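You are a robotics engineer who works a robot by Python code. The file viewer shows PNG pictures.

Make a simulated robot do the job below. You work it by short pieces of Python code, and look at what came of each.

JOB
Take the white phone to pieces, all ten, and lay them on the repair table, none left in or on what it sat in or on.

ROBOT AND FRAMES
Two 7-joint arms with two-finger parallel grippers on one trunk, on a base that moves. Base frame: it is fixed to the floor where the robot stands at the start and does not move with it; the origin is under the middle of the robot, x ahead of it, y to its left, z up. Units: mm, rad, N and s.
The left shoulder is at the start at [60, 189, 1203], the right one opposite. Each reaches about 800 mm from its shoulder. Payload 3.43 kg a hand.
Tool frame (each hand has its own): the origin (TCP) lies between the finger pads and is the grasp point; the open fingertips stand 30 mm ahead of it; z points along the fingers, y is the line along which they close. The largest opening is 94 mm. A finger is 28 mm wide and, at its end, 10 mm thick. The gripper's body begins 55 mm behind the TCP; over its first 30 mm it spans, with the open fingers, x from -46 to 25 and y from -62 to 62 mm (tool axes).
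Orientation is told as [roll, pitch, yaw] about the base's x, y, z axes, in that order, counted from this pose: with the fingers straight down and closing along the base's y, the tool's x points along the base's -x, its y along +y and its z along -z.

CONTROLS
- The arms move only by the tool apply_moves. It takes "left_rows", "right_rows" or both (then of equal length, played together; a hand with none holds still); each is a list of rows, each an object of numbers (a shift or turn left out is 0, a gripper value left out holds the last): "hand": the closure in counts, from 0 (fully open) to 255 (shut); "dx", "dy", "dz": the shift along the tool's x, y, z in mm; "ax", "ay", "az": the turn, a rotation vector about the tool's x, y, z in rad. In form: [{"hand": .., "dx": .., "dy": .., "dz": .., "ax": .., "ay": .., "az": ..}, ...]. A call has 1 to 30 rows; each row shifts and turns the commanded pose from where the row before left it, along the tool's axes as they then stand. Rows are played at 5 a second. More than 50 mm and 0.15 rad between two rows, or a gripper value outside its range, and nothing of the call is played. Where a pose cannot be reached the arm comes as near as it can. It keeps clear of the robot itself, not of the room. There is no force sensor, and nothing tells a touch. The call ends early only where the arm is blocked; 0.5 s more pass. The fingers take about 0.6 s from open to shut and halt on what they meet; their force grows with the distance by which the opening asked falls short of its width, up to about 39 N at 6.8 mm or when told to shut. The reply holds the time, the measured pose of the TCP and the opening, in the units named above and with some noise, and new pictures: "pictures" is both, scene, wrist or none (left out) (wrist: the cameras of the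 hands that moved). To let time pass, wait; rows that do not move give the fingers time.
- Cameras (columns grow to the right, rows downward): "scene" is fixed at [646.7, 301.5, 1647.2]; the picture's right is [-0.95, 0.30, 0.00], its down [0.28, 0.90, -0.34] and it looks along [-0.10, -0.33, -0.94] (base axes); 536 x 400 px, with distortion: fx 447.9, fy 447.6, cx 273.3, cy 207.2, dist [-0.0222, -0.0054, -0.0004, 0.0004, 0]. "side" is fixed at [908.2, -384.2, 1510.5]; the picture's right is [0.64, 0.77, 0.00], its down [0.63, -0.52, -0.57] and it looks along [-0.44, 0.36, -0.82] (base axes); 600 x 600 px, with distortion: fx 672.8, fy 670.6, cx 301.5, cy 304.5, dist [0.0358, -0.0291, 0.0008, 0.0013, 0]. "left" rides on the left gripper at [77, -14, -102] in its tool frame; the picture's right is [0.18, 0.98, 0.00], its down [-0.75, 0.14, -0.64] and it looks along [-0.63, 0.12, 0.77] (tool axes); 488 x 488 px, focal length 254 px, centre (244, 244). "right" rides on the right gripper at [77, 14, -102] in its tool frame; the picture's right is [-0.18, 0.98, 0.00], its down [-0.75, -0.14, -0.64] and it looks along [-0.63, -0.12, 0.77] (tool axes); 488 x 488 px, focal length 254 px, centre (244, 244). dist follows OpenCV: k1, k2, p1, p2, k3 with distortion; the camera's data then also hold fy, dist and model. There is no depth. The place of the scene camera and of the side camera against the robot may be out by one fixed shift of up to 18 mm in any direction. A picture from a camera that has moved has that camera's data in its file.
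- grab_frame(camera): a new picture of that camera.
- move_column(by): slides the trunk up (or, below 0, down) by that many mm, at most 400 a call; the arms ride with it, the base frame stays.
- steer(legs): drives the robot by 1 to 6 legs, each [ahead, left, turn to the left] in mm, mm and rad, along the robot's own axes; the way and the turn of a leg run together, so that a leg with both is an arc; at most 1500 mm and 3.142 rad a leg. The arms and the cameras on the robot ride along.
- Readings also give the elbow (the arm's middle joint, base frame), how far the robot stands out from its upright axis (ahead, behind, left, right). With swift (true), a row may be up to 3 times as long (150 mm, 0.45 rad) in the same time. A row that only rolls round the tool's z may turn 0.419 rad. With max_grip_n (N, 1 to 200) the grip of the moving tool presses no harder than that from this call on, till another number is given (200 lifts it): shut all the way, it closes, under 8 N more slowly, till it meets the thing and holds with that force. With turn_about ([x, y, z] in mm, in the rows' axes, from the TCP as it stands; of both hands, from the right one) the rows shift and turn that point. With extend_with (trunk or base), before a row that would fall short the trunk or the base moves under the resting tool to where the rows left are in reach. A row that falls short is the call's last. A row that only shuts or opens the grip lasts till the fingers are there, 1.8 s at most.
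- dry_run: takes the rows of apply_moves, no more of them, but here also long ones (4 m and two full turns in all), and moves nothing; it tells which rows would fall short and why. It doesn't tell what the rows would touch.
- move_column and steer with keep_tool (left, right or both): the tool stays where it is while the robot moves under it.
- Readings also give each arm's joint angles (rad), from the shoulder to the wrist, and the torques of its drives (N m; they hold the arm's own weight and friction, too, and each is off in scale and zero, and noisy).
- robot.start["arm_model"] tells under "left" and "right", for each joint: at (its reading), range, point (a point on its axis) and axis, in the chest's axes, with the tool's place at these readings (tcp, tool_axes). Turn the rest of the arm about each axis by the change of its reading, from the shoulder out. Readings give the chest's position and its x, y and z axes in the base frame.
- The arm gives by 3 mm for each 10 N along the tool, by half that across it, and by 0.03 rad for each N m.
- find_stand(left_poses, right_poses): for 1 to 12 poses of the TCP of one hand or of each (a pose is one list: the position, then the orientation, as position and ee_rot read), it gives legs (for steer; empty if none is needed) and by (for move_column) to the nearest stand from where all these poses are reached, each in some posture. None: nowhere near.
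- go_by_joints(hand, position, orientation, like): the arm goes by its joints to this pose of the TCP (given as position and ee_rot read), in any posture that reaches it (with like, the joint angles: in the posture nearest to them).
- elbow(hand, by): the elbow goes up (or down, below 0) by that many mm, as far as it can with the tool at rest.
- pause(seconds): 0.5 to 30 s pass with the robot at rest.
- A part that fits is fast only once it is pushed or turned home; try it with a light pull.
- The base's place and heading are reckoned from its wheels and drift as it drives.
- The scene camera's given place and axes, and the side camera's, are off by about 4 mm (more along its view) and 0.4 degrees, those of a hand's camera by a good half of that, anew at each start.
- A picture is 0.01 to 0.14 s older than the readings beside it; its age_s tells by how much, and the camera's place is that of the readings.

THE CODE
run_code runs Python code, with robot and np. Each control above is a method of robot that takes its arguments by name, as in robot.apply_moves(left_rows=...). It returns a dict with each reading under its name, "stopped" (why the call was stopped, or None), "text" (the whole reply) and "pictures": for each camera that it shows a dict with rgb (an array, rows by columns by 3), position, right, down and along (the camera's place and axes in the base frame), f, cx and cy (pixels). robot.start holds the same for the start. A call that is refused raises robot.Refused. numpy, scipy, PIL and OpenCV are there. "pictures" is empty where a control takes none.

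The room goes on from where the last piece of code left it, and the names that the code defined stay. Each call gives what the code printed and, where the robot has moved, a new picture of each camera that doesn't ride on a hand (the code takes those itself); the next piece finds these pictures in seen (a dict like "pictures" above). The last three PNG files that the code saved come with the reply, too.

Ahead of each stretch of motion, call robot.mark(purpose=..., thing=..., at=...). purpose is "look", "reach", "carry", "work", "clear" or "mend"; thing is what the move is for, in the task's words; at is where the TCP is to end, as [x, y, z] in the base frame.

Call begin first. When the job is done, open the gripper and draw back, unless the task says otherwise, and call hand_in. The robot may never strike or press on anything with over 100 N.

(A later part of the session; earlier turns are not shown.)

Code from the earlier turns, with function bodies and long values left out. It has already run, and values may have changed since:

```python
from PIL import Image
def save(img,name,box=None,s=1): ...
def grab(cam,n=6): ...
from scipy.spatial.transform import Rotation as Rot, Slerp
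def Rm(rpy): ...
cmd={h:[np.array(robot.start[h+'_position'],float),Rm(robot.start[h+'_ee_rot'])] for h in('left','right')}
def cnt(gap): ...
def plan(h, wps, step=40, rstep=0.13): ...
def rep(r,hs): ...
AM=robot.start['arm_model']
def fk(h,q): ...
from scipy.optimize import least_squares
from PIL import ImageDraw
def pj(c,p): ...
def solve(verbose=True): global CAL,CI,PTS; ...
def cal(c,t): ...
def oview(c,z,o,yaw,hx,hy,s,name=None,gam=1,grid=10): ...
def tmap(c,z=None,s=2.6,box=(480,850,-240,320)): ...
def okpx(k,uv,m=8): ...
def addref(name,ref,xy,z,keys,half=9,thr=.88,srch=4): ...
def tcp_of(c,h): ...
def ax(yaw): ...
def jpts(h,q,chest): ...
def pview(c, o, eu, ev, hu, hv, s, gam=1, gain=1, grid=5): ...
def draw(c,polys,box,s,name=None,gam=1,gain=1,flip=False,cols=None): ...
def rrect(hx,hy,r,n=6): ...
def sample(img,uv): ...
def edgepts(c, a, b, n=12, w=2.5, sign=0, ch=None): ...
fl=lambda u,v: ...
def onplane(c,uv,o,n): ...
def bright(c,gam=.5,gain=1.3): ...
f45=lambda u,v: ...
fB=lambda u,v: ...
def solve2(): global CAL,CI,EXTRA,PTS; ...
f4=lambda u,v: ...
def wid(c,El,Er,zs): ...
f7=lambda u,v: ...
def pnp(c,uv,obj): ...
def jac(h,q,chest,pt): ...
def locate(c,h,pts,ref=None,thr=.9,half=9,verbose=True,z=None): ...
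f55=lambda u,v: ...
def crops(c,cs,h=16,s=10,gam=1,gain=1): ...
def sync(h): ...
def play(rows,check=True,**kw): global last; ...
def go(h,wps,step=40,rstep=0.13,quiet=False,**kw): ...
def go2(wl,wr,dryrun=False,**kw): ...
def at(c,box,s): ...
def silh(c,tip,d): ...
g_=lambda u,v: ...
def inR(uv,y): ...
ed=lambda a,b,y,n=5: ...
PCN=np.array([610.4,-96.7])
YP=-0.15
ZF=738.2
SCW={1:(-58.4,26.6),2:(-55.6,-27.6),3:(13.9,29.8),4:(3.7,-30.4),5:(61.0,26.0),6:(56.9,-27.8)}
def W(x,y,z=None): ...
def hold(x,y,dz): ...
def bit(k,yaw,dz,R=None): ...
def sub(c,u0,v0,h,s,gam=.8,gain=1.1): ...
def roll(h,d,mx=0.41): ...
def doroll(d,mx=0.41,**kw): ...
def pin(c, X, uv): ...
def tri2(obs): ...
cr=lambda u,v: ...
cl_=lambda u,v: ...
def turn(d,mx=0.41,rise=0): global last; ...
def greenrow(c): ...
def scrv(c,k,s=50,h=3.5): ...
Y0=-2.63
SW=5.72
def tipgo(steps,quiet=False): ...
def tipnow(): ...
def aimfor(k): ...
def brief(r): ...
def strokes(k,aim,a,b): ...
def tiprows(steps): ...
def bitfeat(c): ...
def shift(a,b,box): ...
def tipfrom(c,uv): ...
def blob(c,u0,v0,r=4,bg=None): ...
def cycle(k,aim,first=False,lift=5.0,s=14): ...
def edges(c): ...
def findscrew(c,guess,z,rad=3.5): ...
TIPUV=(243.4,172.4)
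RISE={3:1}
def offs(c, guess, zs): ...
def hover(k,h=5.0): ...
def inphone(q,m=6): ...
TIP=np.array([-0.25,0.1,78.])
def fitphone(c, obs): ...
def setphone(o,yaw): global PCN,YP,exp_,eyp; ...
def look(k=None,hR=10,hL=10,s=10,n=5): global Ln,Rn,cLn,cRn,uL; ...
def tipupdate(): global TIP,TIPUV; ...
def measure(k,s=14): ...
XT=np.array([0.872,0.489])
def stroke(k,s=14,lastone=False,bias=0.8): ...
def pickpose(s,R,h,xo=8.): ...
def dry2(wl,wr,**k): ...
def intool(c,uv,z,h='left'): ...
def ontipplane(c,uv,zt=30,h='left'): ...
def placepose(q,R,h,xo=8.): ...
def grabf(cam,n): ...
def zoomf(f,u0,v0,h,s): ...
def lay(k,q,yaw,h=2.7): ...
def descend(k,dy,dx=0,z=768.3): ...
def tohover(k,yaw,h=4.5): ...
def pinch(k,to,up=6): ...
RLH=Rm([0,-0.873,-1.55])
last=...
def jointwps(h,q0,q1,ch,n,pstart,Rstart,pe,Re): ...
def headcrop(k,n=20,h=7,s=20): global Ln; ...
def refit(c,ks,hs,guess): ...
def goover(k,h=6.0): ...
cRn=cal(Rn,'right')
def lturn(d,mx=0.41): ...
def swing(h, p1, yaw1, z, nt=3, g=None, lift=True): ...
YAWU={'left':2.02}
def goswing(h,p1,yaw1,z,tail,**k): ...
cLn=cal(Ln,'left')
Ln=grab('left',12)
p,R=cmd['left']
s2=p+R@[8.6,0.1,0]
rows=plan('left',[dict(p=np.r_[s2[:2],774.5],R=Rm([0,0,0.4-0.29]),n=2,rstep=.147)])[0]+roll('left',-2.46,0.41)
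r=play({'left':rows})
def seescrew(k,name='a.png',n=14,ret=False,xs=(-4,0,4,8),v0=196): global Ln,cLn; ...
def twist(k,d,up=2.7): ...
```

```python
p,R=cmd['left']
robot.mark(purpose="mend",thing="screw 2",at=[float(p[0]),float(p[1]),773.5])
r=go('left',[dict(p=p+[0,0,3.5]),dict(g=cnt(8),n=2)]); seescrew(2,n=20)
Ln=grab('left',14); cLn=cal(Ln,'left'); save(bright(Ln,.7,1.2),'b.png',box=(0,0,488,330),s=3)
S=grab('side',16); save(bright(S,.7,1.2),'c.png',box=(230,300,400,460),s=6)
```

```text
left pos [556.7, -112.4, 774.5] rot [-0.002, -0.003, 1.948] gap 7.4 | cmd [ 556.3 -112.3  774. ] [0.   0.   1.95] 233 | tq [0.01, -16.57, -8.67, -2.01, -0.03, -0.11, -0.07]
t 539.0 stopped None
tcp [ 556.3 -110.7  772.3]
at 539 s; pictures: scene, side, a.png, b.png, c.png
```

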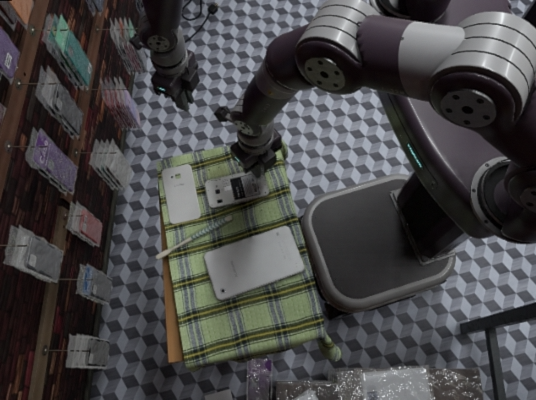

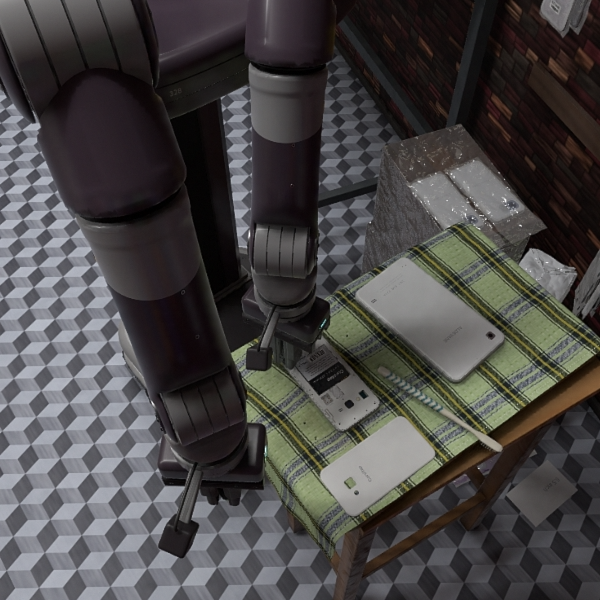

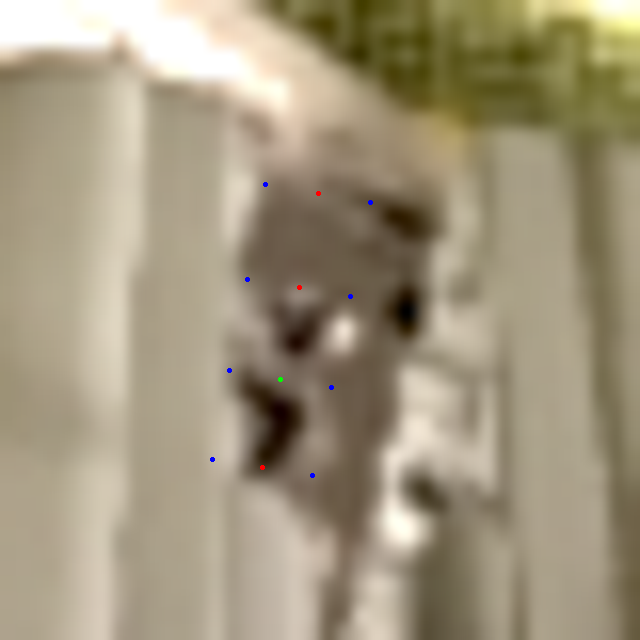

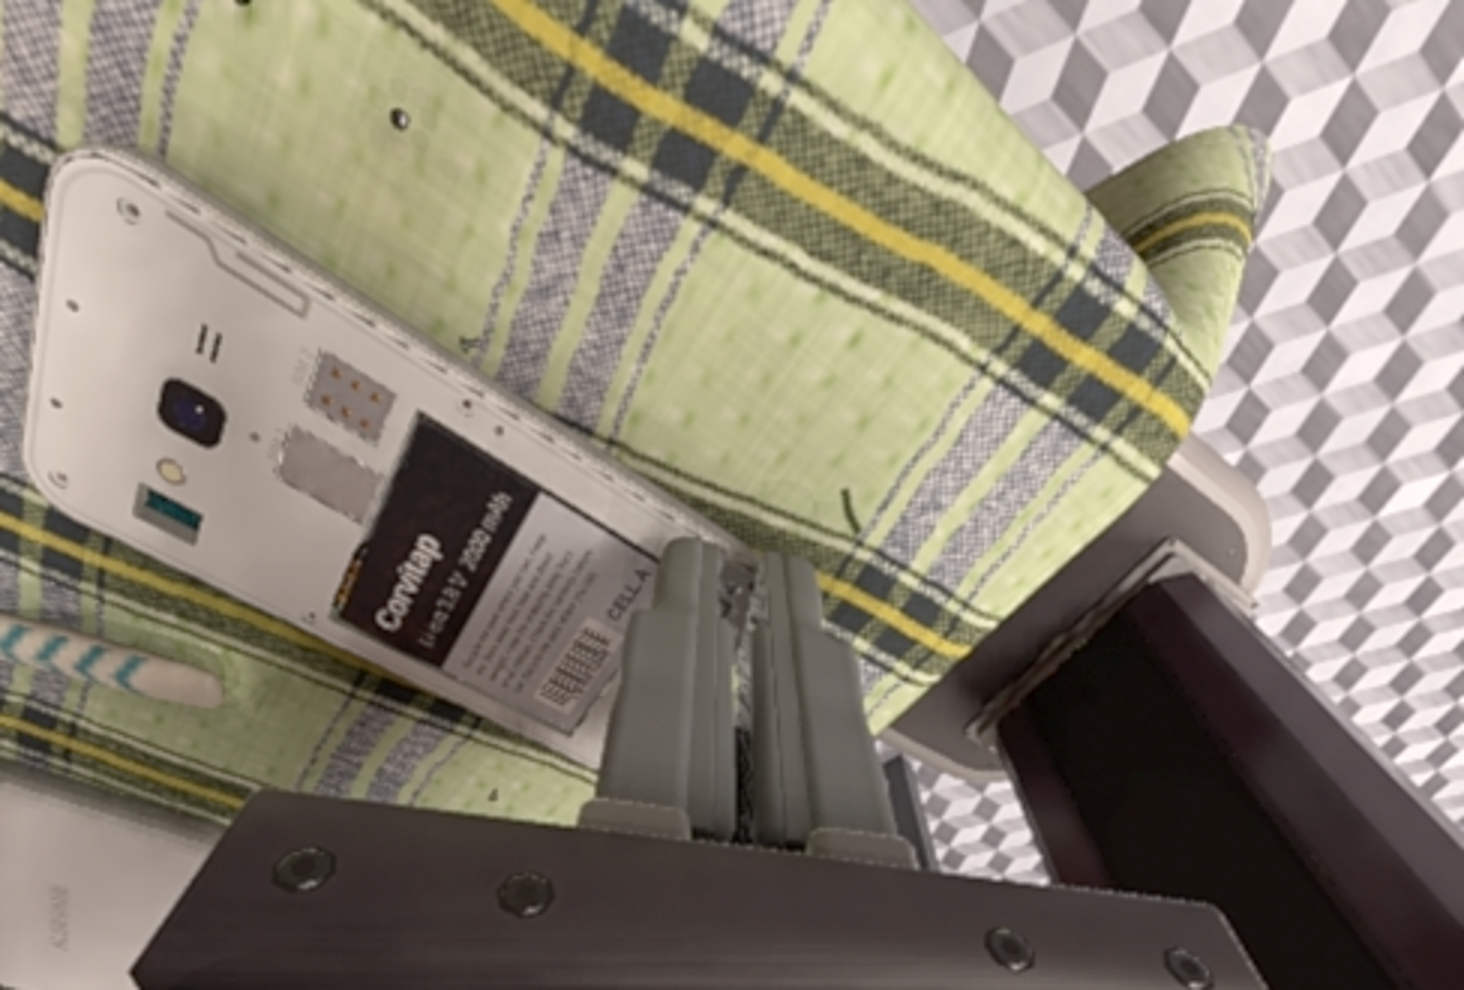

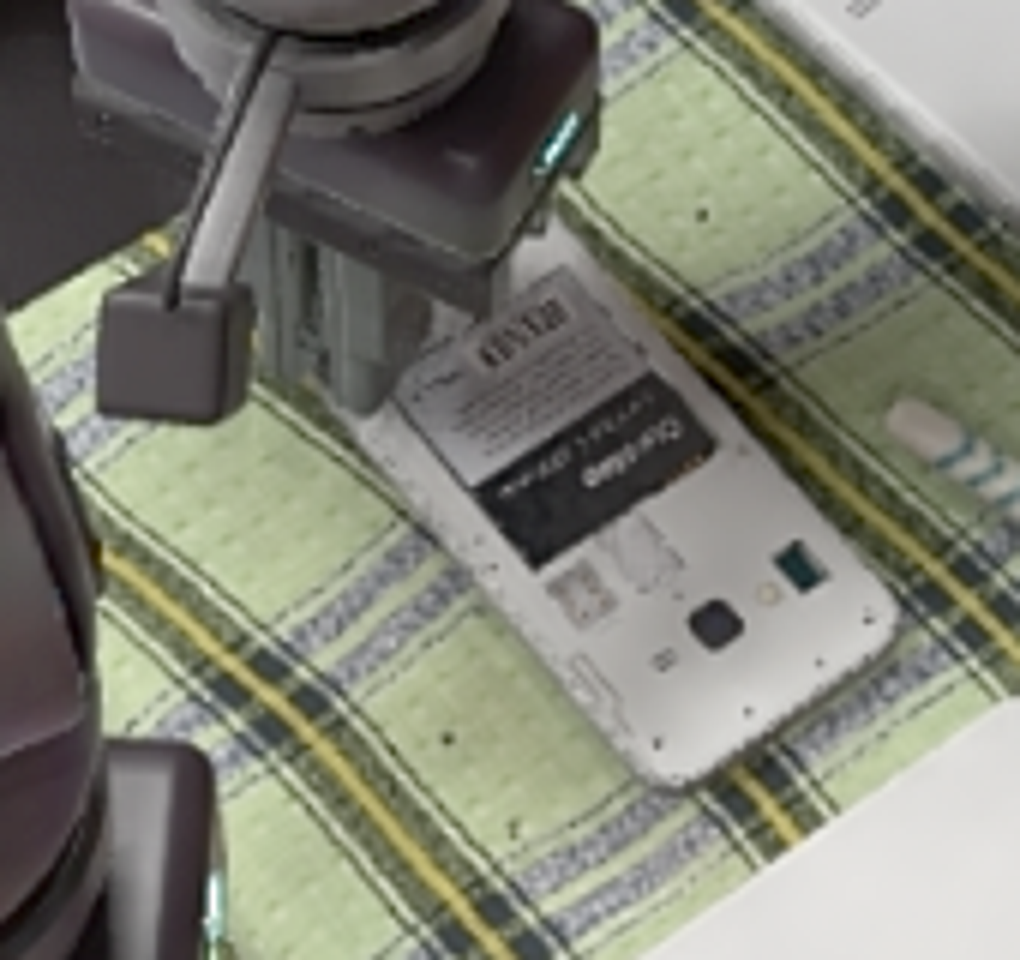

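```python
descend(2,0.4,-3.0,767.7)
```

```text
left pos [555.1, -109.1, 768.7] rot [-0.003, -0.001, 1.948] gap 7.4 | cmd [ 554.8 -109.7  767.7] [0.   0.   1.95] 233 | tq [0.05, -15.48, -8.14, -1.7, -0.12, -0.14, -0.04]
t 540.1 stopped None
tcp [ 556.4 -108.3  768.9]
at 540 s; pictures: scene, side, a.png
```

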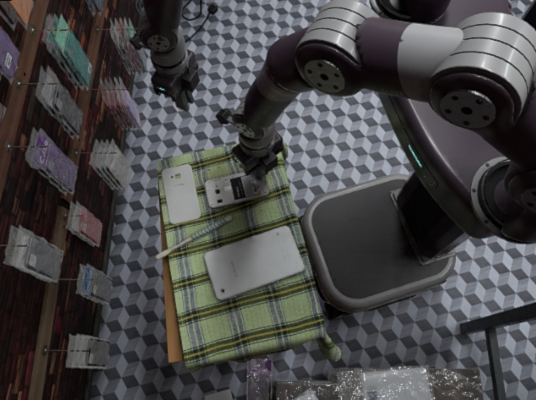

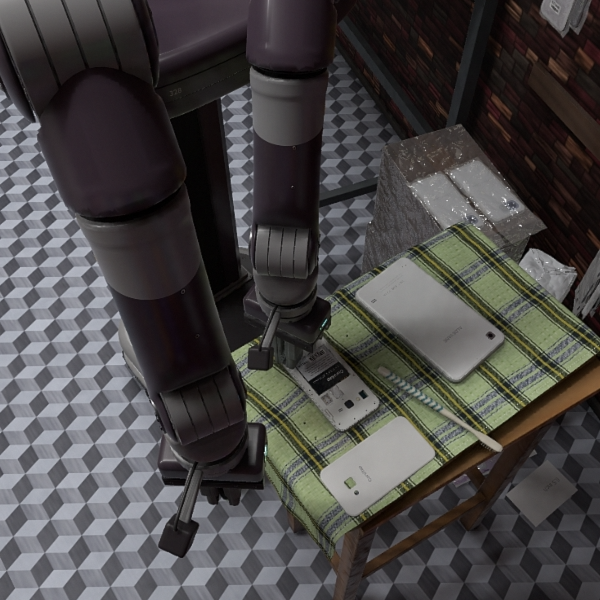

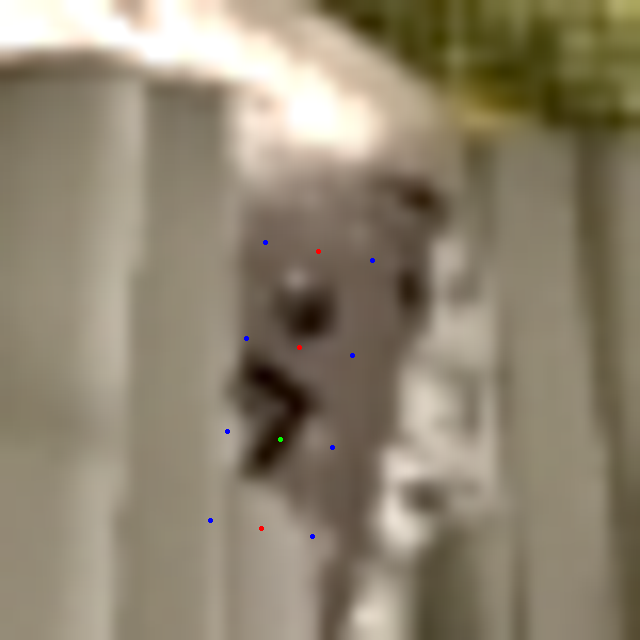

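```python
robot.mark(purpose="carry",thing="screw 2",at=[575.,-153.,764.])
r=go('left',[dict(g=252,n=3),dict(n=2)],max_grip_n=6)
a=grab('left',8); p,R=cmd['left']; r=go('left',[dict(p=p+[0,0,5.5],n=3)]); b=grab('left',8)
save(np.vstack([np.array(Image.fromarray(bright(c,.7,1.2)).crop((170,140,320,230)).resize((1050,630),Image.BICUBIC)) for c in (a,b)]),'a.png')
```

```text
left pos [555.3, -108.6, 768.8] rot [-0.002, 0.004, 1.946] gap 2.0 | cmd [ 554.8 -109.7  767.7] [0.   0.   1.95] 252 | tq [0.31, -15.1, -7.53, -1.43, -0.07, -0.14, -0.03]
t 542.0 stopped None
left pos [555.0, -108.0, 773.9] rot [0.0, 0.005, 1.946] gap 0.0 | cmd [ 554.8 -109.7  773.2] [0.   0.   1.95] 252 | tq [0.16, -15.61, -8.63, -2.04, 0.02, -0.04, -0.05]
t 542.9 stopped None
at 543 s; pictures: scene, side, a.png
```

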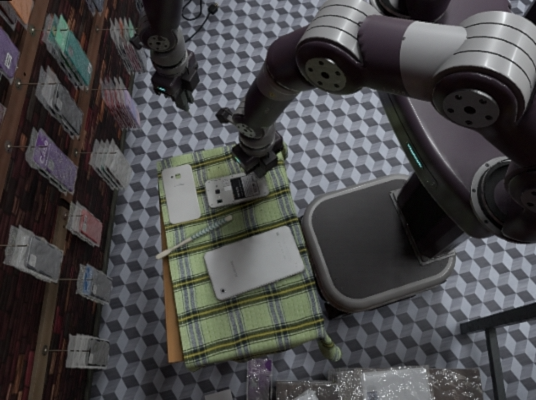

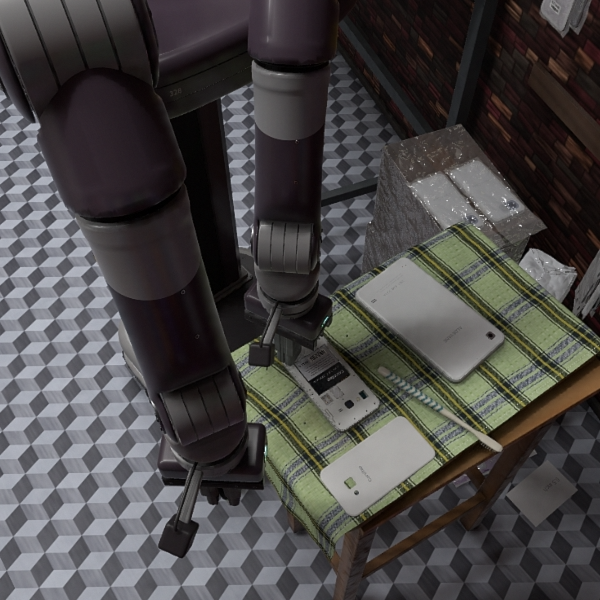

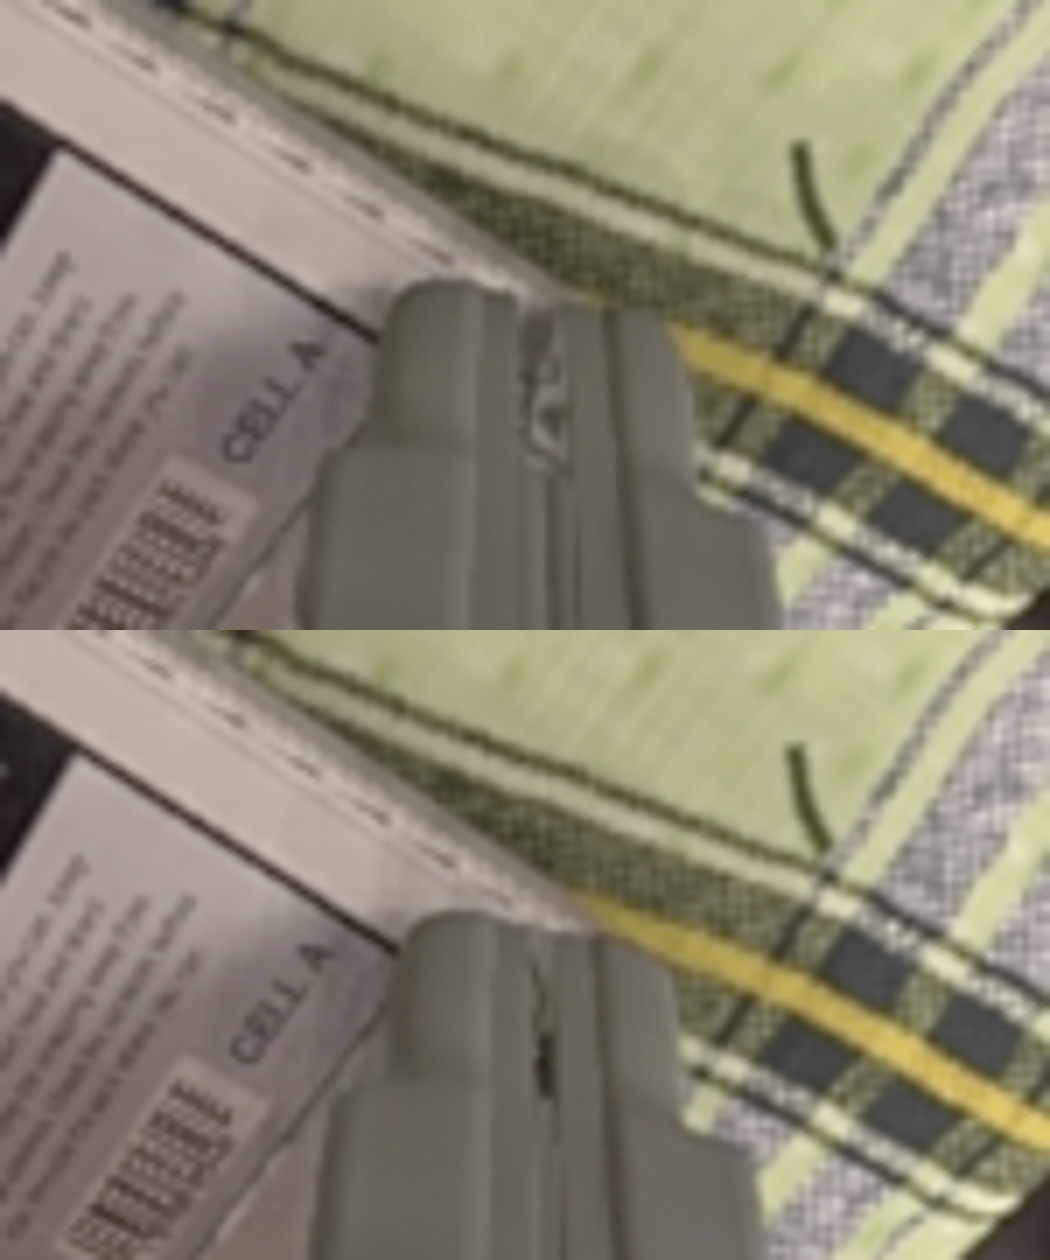

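```python
def ik5(h,p,R,chest,q0):
    m=AM[h]; rg=np.array(m['range']); q0=np.array(q0)
    def f(q):
        pp,RR=fk(h,q); return np.r_[pp+chest-p,200*Rot.from_matrix(RR.T@R).as_rotvec(),0.3*(q-q0),30*q[4]]
    s=least_squares(f,np.clip(q0,rg[:,0]+1e-3,rg[:,1]-1e-3),bounds=(rg[:,0],rg[:,1])); return s.x.round(2),round(np.linalg.norm(s.fun[:6]),2)
for cz in (1220,1178,1130,1090,1050):
    print(cz,[ik5('right',np.r_[W(*SCW[k])[:2],816],Rm([0,0,0.2]),np.array([200,0,cz]),[-0.3,0.9,0.5,1.7,0,0.1,0.1]) for k in (1,2)])
print(last['chest position'],last['right_joint angles'])
```

```text
1220 [(array([-0.41,  0.96,  0.52,  1.66, -0.  , -0.  ,  0.21]), 0.16), (array([-0.25,  0.95,  0.52,  1.73, -0.  , -0.06,  0.05]), 0.09)]
1178 [(array([-0.41,  0.78,  0.59,  1.71,  0.  ,  0.06,  0.21]), 0.14), (array([-0.25,  0.8 ,  0.53,  1.82, -0.  , -0.01,  0.05]), 0.11)]
1130 [(array([-0.41,  0.64,  0.55,  1.82,  0.  ,  0.13,  0.21]), 0.09), (array([-0.25,  0.63,  0.54,  1.89,  0.  ,  0.07,  0.05]), 0.09)]
1090 [(array([-0.41,  0.55,  0.48,  1.91,  0.  ,  0.2 ,  0.21]), 0.06), (array([-0.25,  0.52,  0.49,  1.97,  0.  ,  0.15,  0.05]), 0.05)]
1050 [(array([-0.41,  0.46,  0.41,  1.98,  0.  ,  0.3 ,  0.21]), 0.03), (array([-0.25,  0.42,  0.42,  2.04,  0.  ,  0.25,  0.05]), 0.03)]
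[200.2, -2.6, 1178.5] [0.239, 1.25, -0.241, 1.805, 0.003, 0.33, -2.642]
at 543 s; pictures: none, as the robot has not moved
```

```python
p,R=cmd['left']
robot.mark(purpose="reach",thing="steady the white phone",at=[float(v) for v in hold(40,12,-1.5)])
r=go('left',[dict(p=p+[0,0,9],g=cnt(7),n=2)])
seescrew(2,n=16,v0=190)
Ln=grab('left',14); cLn=cal(Ln,'left'); v=oview(cLn,ZF,PCN,YP,75,55,7,'b.png',gam=.7)
```

```text
left pos [555.2, -109.1, 782.1] rot [0.0, 0.004, 1.946] gap 7.9 | cmd [ 554.8 -109.7  782.2] [0.   0.   1.95] 236 | tq [-0.14, -16.14, -8.83, -2.17, -0.01, -0.04, 0.02]
t 543.7 stopped None
tcp [ 555.5 -109.9  781.6]
at 544 s; pictures: scene, side, a.png, b.png
```

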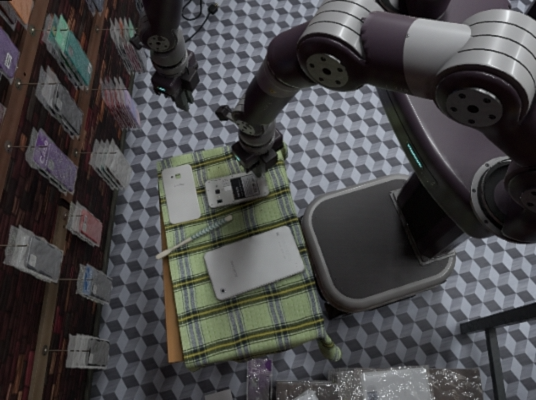

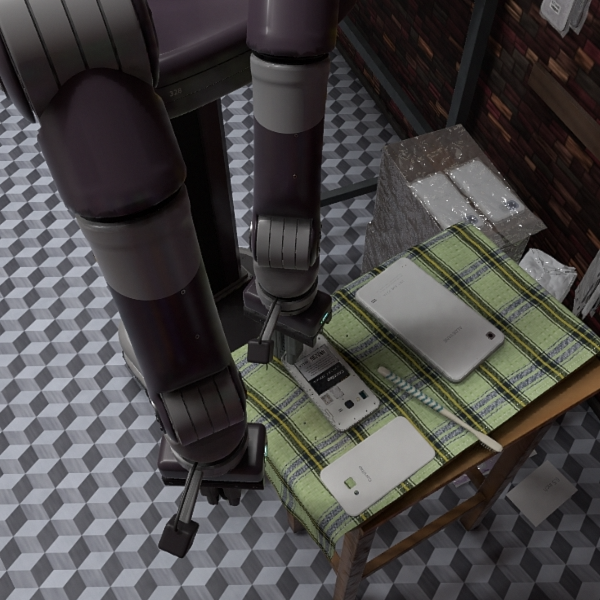

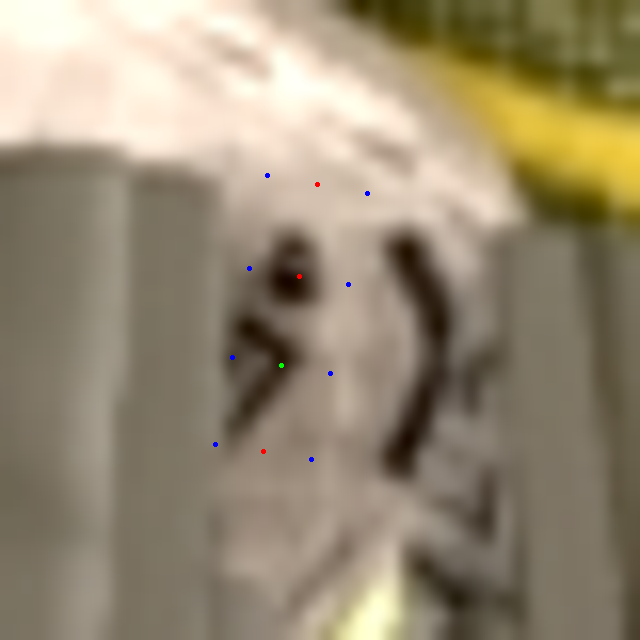

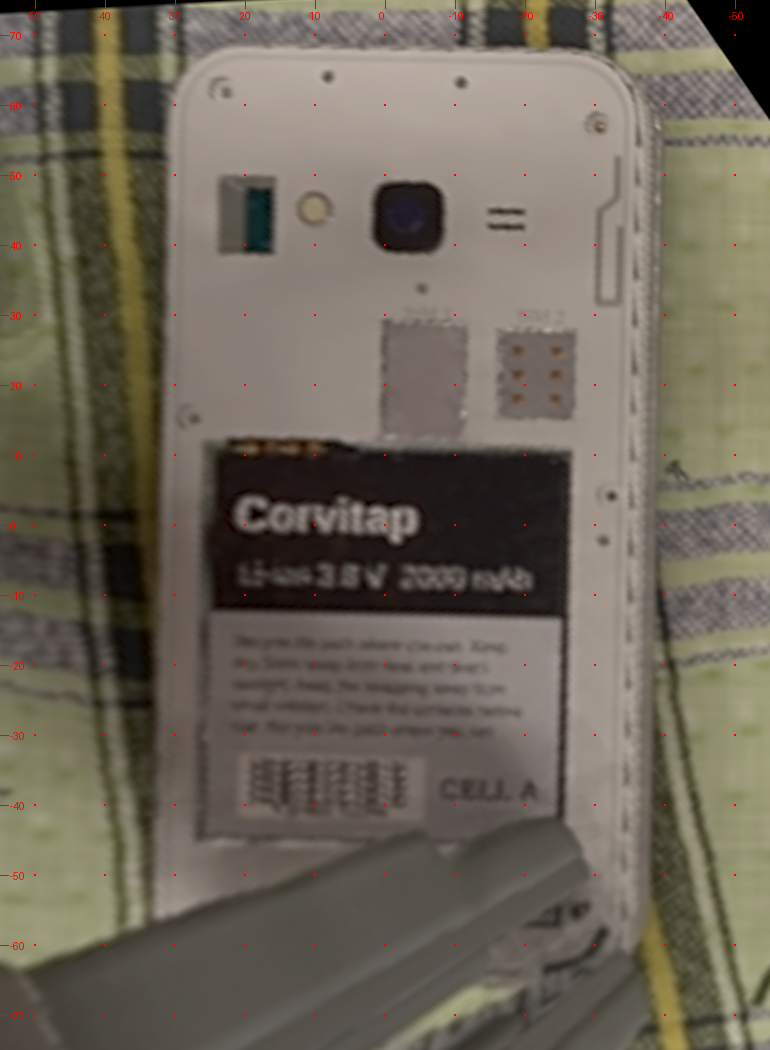

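```python
setphone(np.array([614.0,-89.3]),-0.066); ph=hold(40,12,-1.5)
p,R=cmd['left']; old=cmd['left']
rows=roll('left',-2.45,0.41); cmd['left']=[p,Rm([0,0,-0.5])]
r2,pl_,Rl_,gl_=plan('left',[dict(p=(p+ph)/2+[0,0,14],R=Rm([0,-0.2,-1.3]),rstep=.145),dict(p=ph+[0,0,18],R=RLH,rstep=.145)]); cmd['left']=old
print(len(rows+r2),robot.dry_run(left_rows=rows+r2)['text'])
r=play({'left':rows+r2}); cmd['left']=[pl_,Rl_]; rep(r,['left']); print(r['left_joint angles'])
r=robot.move_column(by=-90,keep_tool='both'); last=r; rep(r,['left','right']); print(r['chest position'],r['left_joint angles'],r['right_joint angles'],r['text'][-300:])
```

```text
17 every row is in reach
left pos [654.7, -67.3, 784.1] rot [0.009, -0.874, -1.562] gap 7.9 | cmd [654.4 -66.2 783.4] [ 0.    -0.873 -1.55 ] 236 | tq [-0.14, -15.45, -7.34, -2.85, 0.6, 0.33, 0.02]
t 547.6 stopped None
[-0.244, 1.052, 1.25, 0.288, 1.351, 0.864, -2.423]
left pos [654.6, -67.4, 783.9] rot [0.006, -0.874, -1.557] gap 7.9 | cmd [654.4 -66.2 783.4] [ 0.    -0.873 -1.55 ] 236 | tq [-0.01, -13.8, -9.33, -3.26, 0.6, 0.4, -0.06]
right pos [671.5, -288.4, 833.6] rot [0.001, -0.004, 2.404] gap 11.0 | cmd [ 670. -290.  830.] [0.  0.  2.4] 255 | tq [0.58, -14.56, -6.86, -3.79, -0.09, -0.17, 0.0]
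t 549.5 stopped None
[199.7, -2.0, 1091.3] [-0.246, 0.634, 1.419, 0.464, 1.292, 0.88, -2.328] [0.241, 1.051, -0.314, 1.937, 0.003, 0.471, -2.644]  -0.17, 0.0]
right_elbow: [523.4, -254.5, 1264.1]
trunk travel left (down, up): [-661.0, 329.0]
robot x, y, heading: [197.6, 1.7, 0.005]
stands out: [543.0, 230.0, 268.0, 379.0]
chest position: [199.7, -2.0, 1091.3]
chest axes: [[1.0, 0.0031, -0.0021], [-0.0031, 1.0, 0.0008], [0.0022, -0.0007, 1.0]]
at 550 s; pictures: scene, side
```

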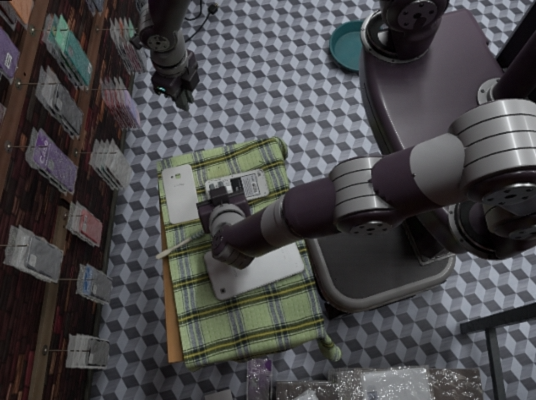

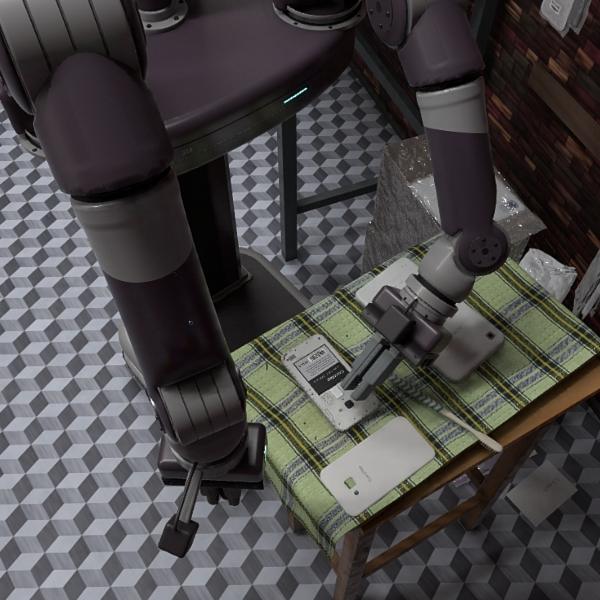

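```python
a=np.r_[W(*SCW[2])[:2]-[0.3,1.0],744.]; Rend=Rm([0,0,Y0]); pend=a-Rend@TIP
robot.mark(purpose="mend",thing="screw 2, more turns",at=[float(v) for v in pend])
rr=plan('right',[dict(p=pend+[0,0,8],R=Rm([0,0,2.4-0.72]),n=5,rstep=.147,step=49)])[0]+roll('right',-(2.4-.72-Y0),0.418)+[dict(dz=4.)]*2
rl,pl_,Rl_,gl_=plan('left',[dict(p=ph+[0,0,5],n=2),dict(p=ph,n=3)]); rl+=[dict(dx=0.)]*(len(rr)-len(rl))
r=play({'left':rl,'right':rr}); cmd['left']=[pl_,Rl_]; cmd['right']=[pend,Rend]; rep(r,['left','right']); print(r['right_joint angles'],r['chest position'])
RISE[2]=5
im,o,d,e=measure(2,20); print(o,d,e,tcp_of(cRn,'right')[0]); save(im,'a.png')
f=grabf('left',24); w=np.clip((f[125:215,10:230]/220),0,1)**.7*255; save(w.astype(np.uint8),'b.png',s=6.5)
```

```text
left pos [656.3, -65.2, 769.0] rot [0.009, -0.881, -1.562] gap 7.9 | cmd [654.4 -66.2 765.4] [ 0.    -0.873 -1.55 ] 236 | tq [0.2, -11.3, -6.41, -1.9, -0.22, -0.21, -0.04]
right pos [557.6, -112.8, 826.3] rot [-0.003, -0.001, -2.627] gap 11.0 | cmd [ 556.9 -113.8  822. ] [ 0.    0.   -2.63] 255 | tq [0.42, -12.29, -5.52, -1.57, -0.03, -0.17, -0.04]
t 553.6 stopped None
[-0.251, 0.773, -0.01, 2.276, 0.03, 0.105, 2.852] [199.6, -0.4, 1091.5]
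[ 1.25784264 -1.36068052] 56.128372 (186.35, 190.78, 234.05) [ 557.70883631 -111.99134236  825.5661417 ]
at 554 s; pictures: scene, side, a.png, b.png
```

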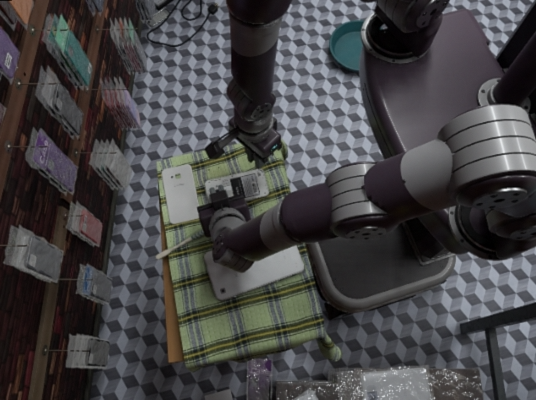

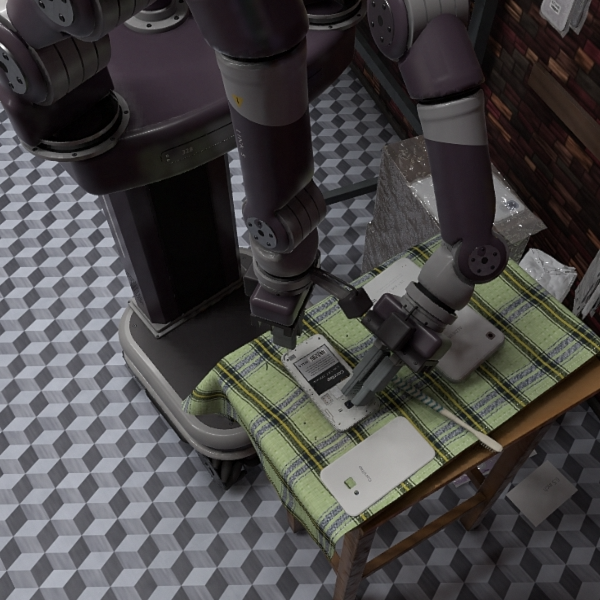

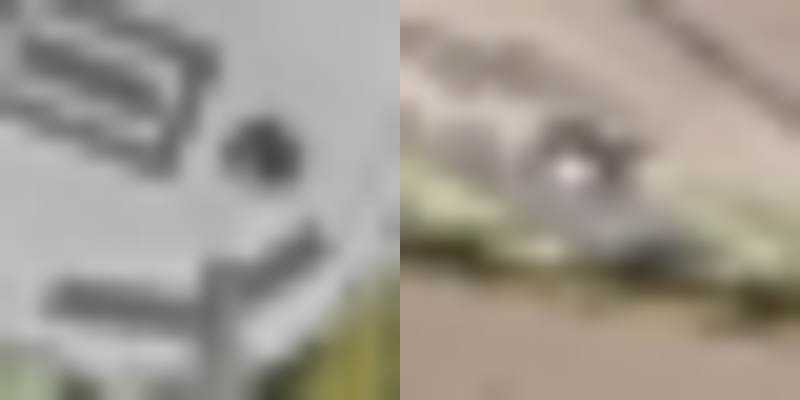

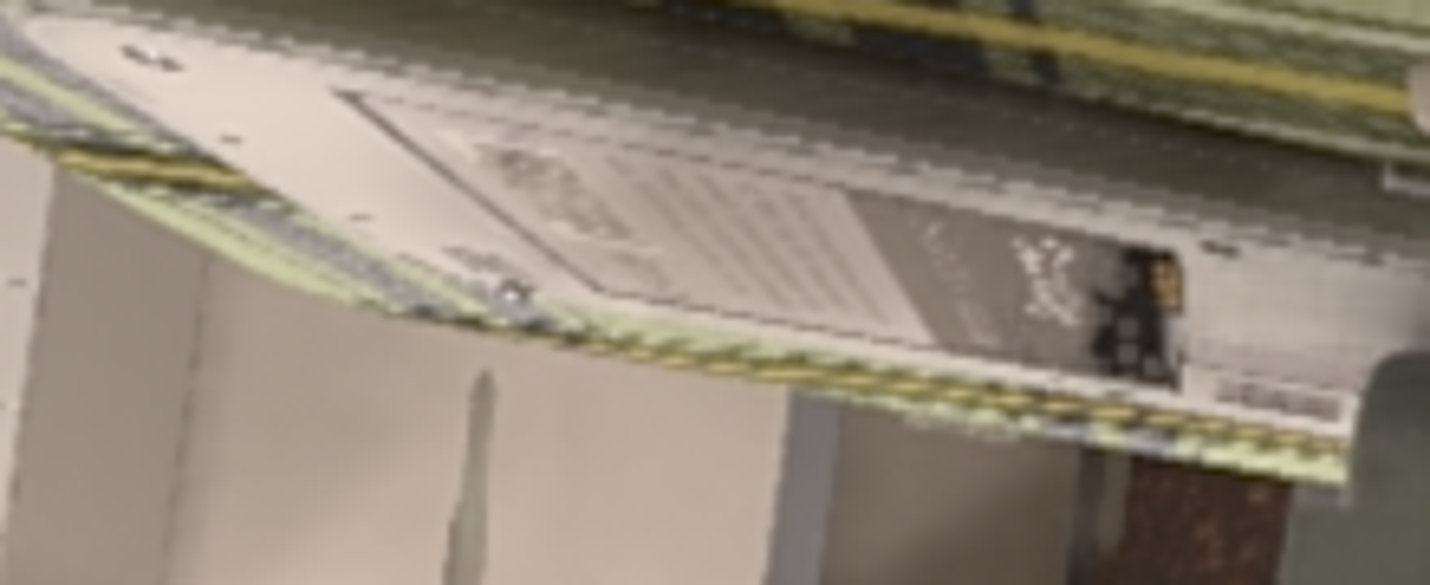

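```python
cmd['right'][0]=cmd['right'][0]+[0.3,0.5,2.5]
def seat(k,dxy,z):
    aim=np.r_[tipnow()[:2]+dxy,z]; d_=aim-tipnow()
    robot.mark(purpose="work",thing=f"screw {k} of the white phone",at=[float(v) for v in (aim+[0,0,78])])
    r=tipgo([('m',d_*[1,1,.3],1),('m',d_*[0,0,.7],3)],True); print(r['right_joint torques'],r['right_position'],aim.round(1))
    return look(k,s=20,n=12)
im,o,d,e=measure(2,20); print(o,TIPUV)
save(seat(2,o+0.4*XT,735.7),'a.png')
```

```text
[ 0.71049275 -1.54786416] (243.5096418067946, 173.06616669472788)
[0.66, -9.66, -4.04, -1.31, -0.08, -0.06, -0.01] [557.9, -112.9, 816.7] [ 557.6 -115.1  735.7]
at 555 s; pictures: scene, side, a.png
```

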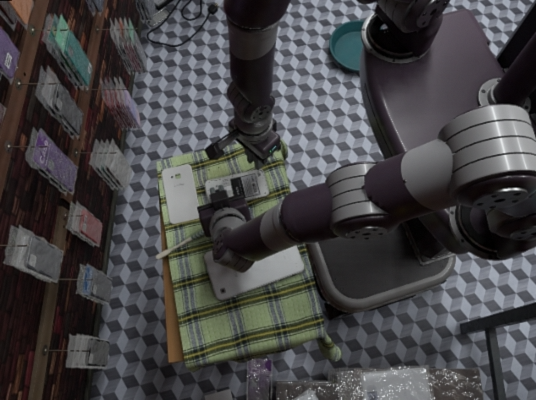

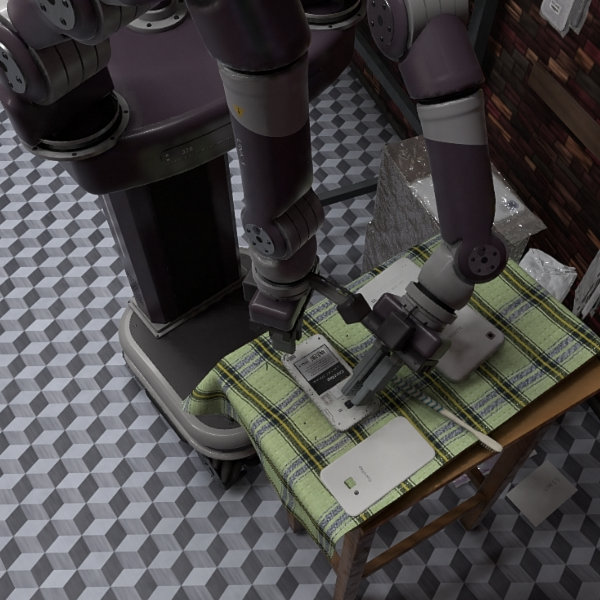

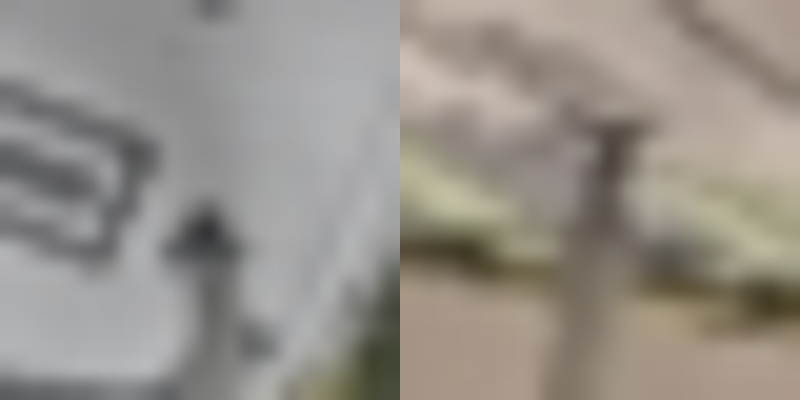

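```python
def turnoff(back=True,lift=6.2):
    st=[('r',SW-0.42),('m',[0,0,lift],3,0.42)]+([('r',-SW)] if back else [])
    r=tipgo(st,True); print('t',r['clock'],r['right_position'],r['right_joint angles'][4:],r['chest position'][2])
turnoff(); RISE[2]+=1
im,o,d,e=measure(2,20); print(o,d,e); save(im,'a.png')
```

```text
t 561.8 [559.6, -114.0, 819.4] [0.007, 0.101, 2.871] 1096.2
[-1.86664054  0.18116523] 42.487724 (186.36, 190.81, 233.99)
at 562 s; pictures: scene, side, a.png
```

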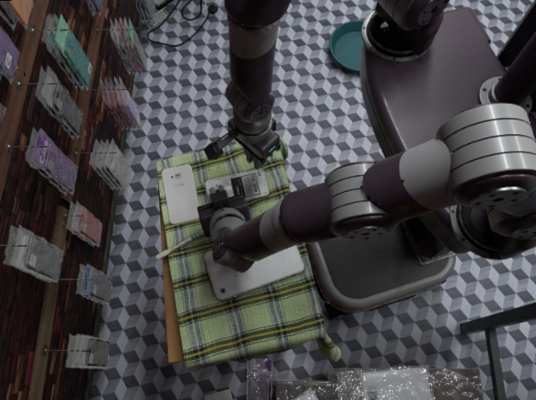

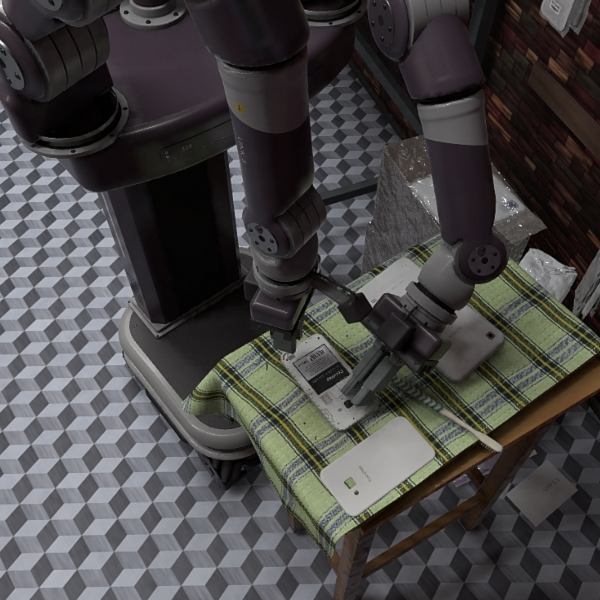

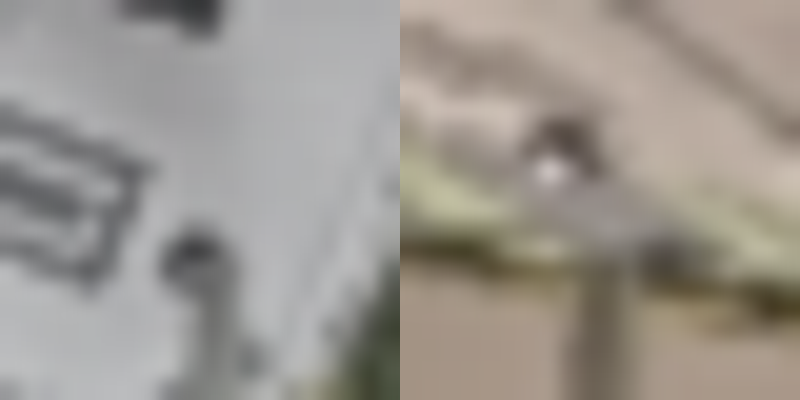

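```python
v=oview(cRn,ZF,PCN,YP,75,55,7,'b.png',gam=.7)
a=np.r_[W(*SCW[1])[:2]-[0.6,1.2],740.0]; RISE[1]=0
robot.mark(purpose="reach",thing="screw 1 of the white phone",at=[float(v) for v in a+[0,0,78]])
t0=tipnow(); r=tipgo([('m',[0,2,2.5],1),('m',np.r_[(a-t0)[:2]-[0,2],0],2),('m',[0,0,a[2]-t0[2]-2.5],2)]); print(r['right_joint angles'])
im,o,d,e=measure(1,20); print(o,d,e); save(im,'a.png')
```

```text
right pos [558.2, -57.9, 818.2] rot [-0.003, -0.001, -2.631] gap 11.0 | cmd [557.6 -59.6 818. ] [ 0.    0.   -2.63] 255 | tq [0.28, -12.41, -5.85, -2.01, -0.12, -0.17, 0.0]
t 563.1 stopped None
[-0.408, 0.738, 0.159, 2.101, 0.021, 0.145, 3.021]
[-0.91121865 -0.73882927] 48.6911 (186.36, 190.85, 233.83)
at 563 s; pictures: scene, side, b.png, a.png
```

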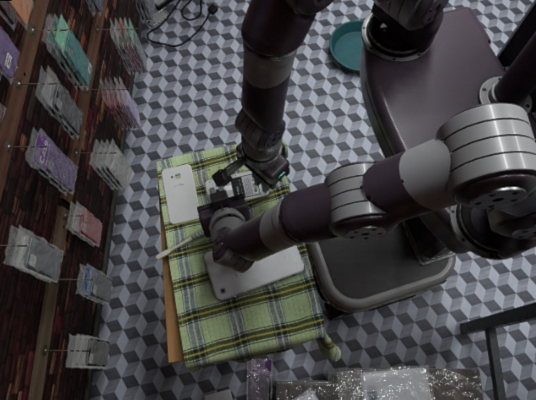

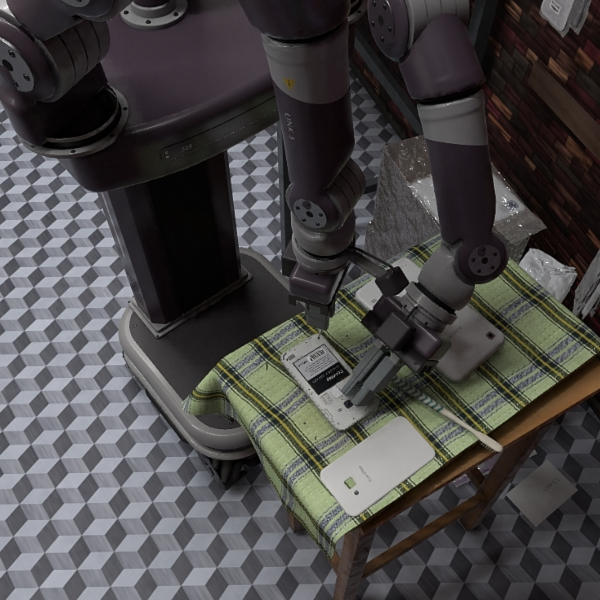

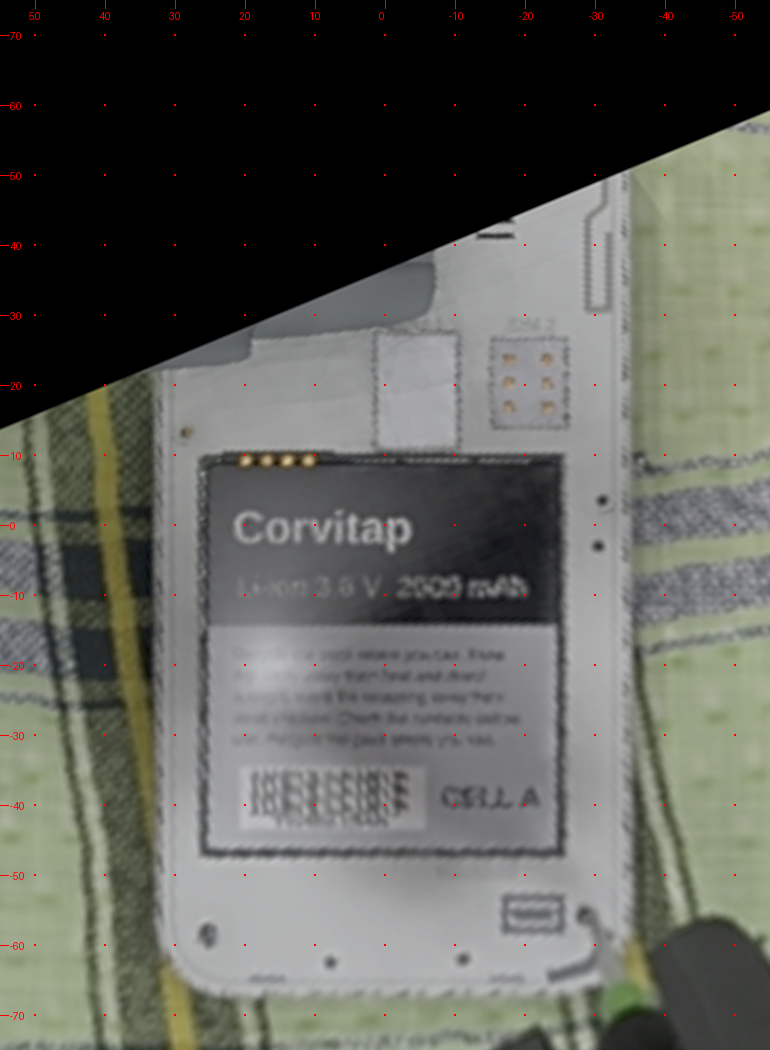

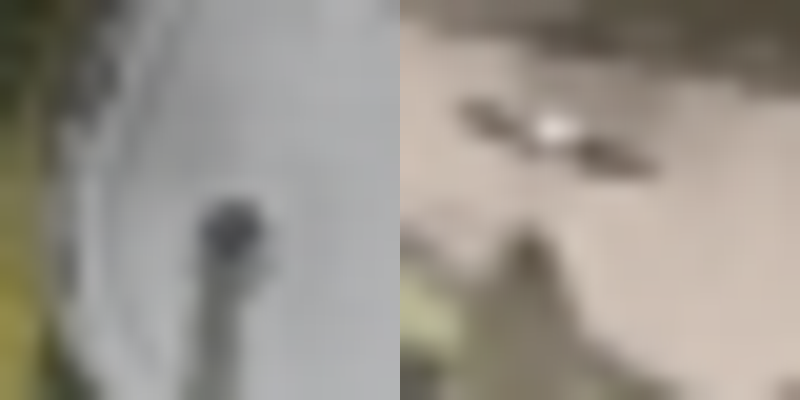

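```python
robot.mark(purpose="mend",thing="slide the white phone clear of screw 4",at=[float(v) for v in cmd['left'][0]+[0,6,0]])
r=go2([dict(p=cmd['left'][0]+[0,6,0],n=3)],[dict(p=cmd['right'][0]+[0,0,1.0]),dict(p=cmd['right'][0]+[-0.6,5.3,1.0],n=2)])
setphone(PCN+[-0.3,5.3],YP)
im,o,d,e=measure(1,20); print(o,d,e); save(im,'a.png')
v=oview(cRn,ZF,PCN,YP,75,55,7,'b.png',gam=.7)
S=grab('side',16); save(bright(S,.7,1.2),'c.png',box=(270,325,400,445),s=7)
```

```text
left pos [656.0, -60.1, 768.6] rot [0.009, -0.882, -1.561] gap 7.9 | cmd [654.4 -60.2 765.4] [ 0.    -0.873 -1.55 ] 236 | tq [0.09, -10.9, -6.24, -1.89, -0.27, -0.22, 0.0]
right pos [557.9, -53.1, 819.8] rot [-0.003, -0.001, -2.63] gap 11.0 | cmd [557.  -54.3 819. ] [ 0.    0.   -2.63] 255 | tq [0.87, -12.91, -6.2, -2.12, 0.0, -0.02, -0.04]
t 564.1 stopped None
[4.2575779  0.79258503] 16.114853 (186.52, 190.86, 233.85)
at 564 s; pictures: scene, side, a.png, b.png, c.png
```

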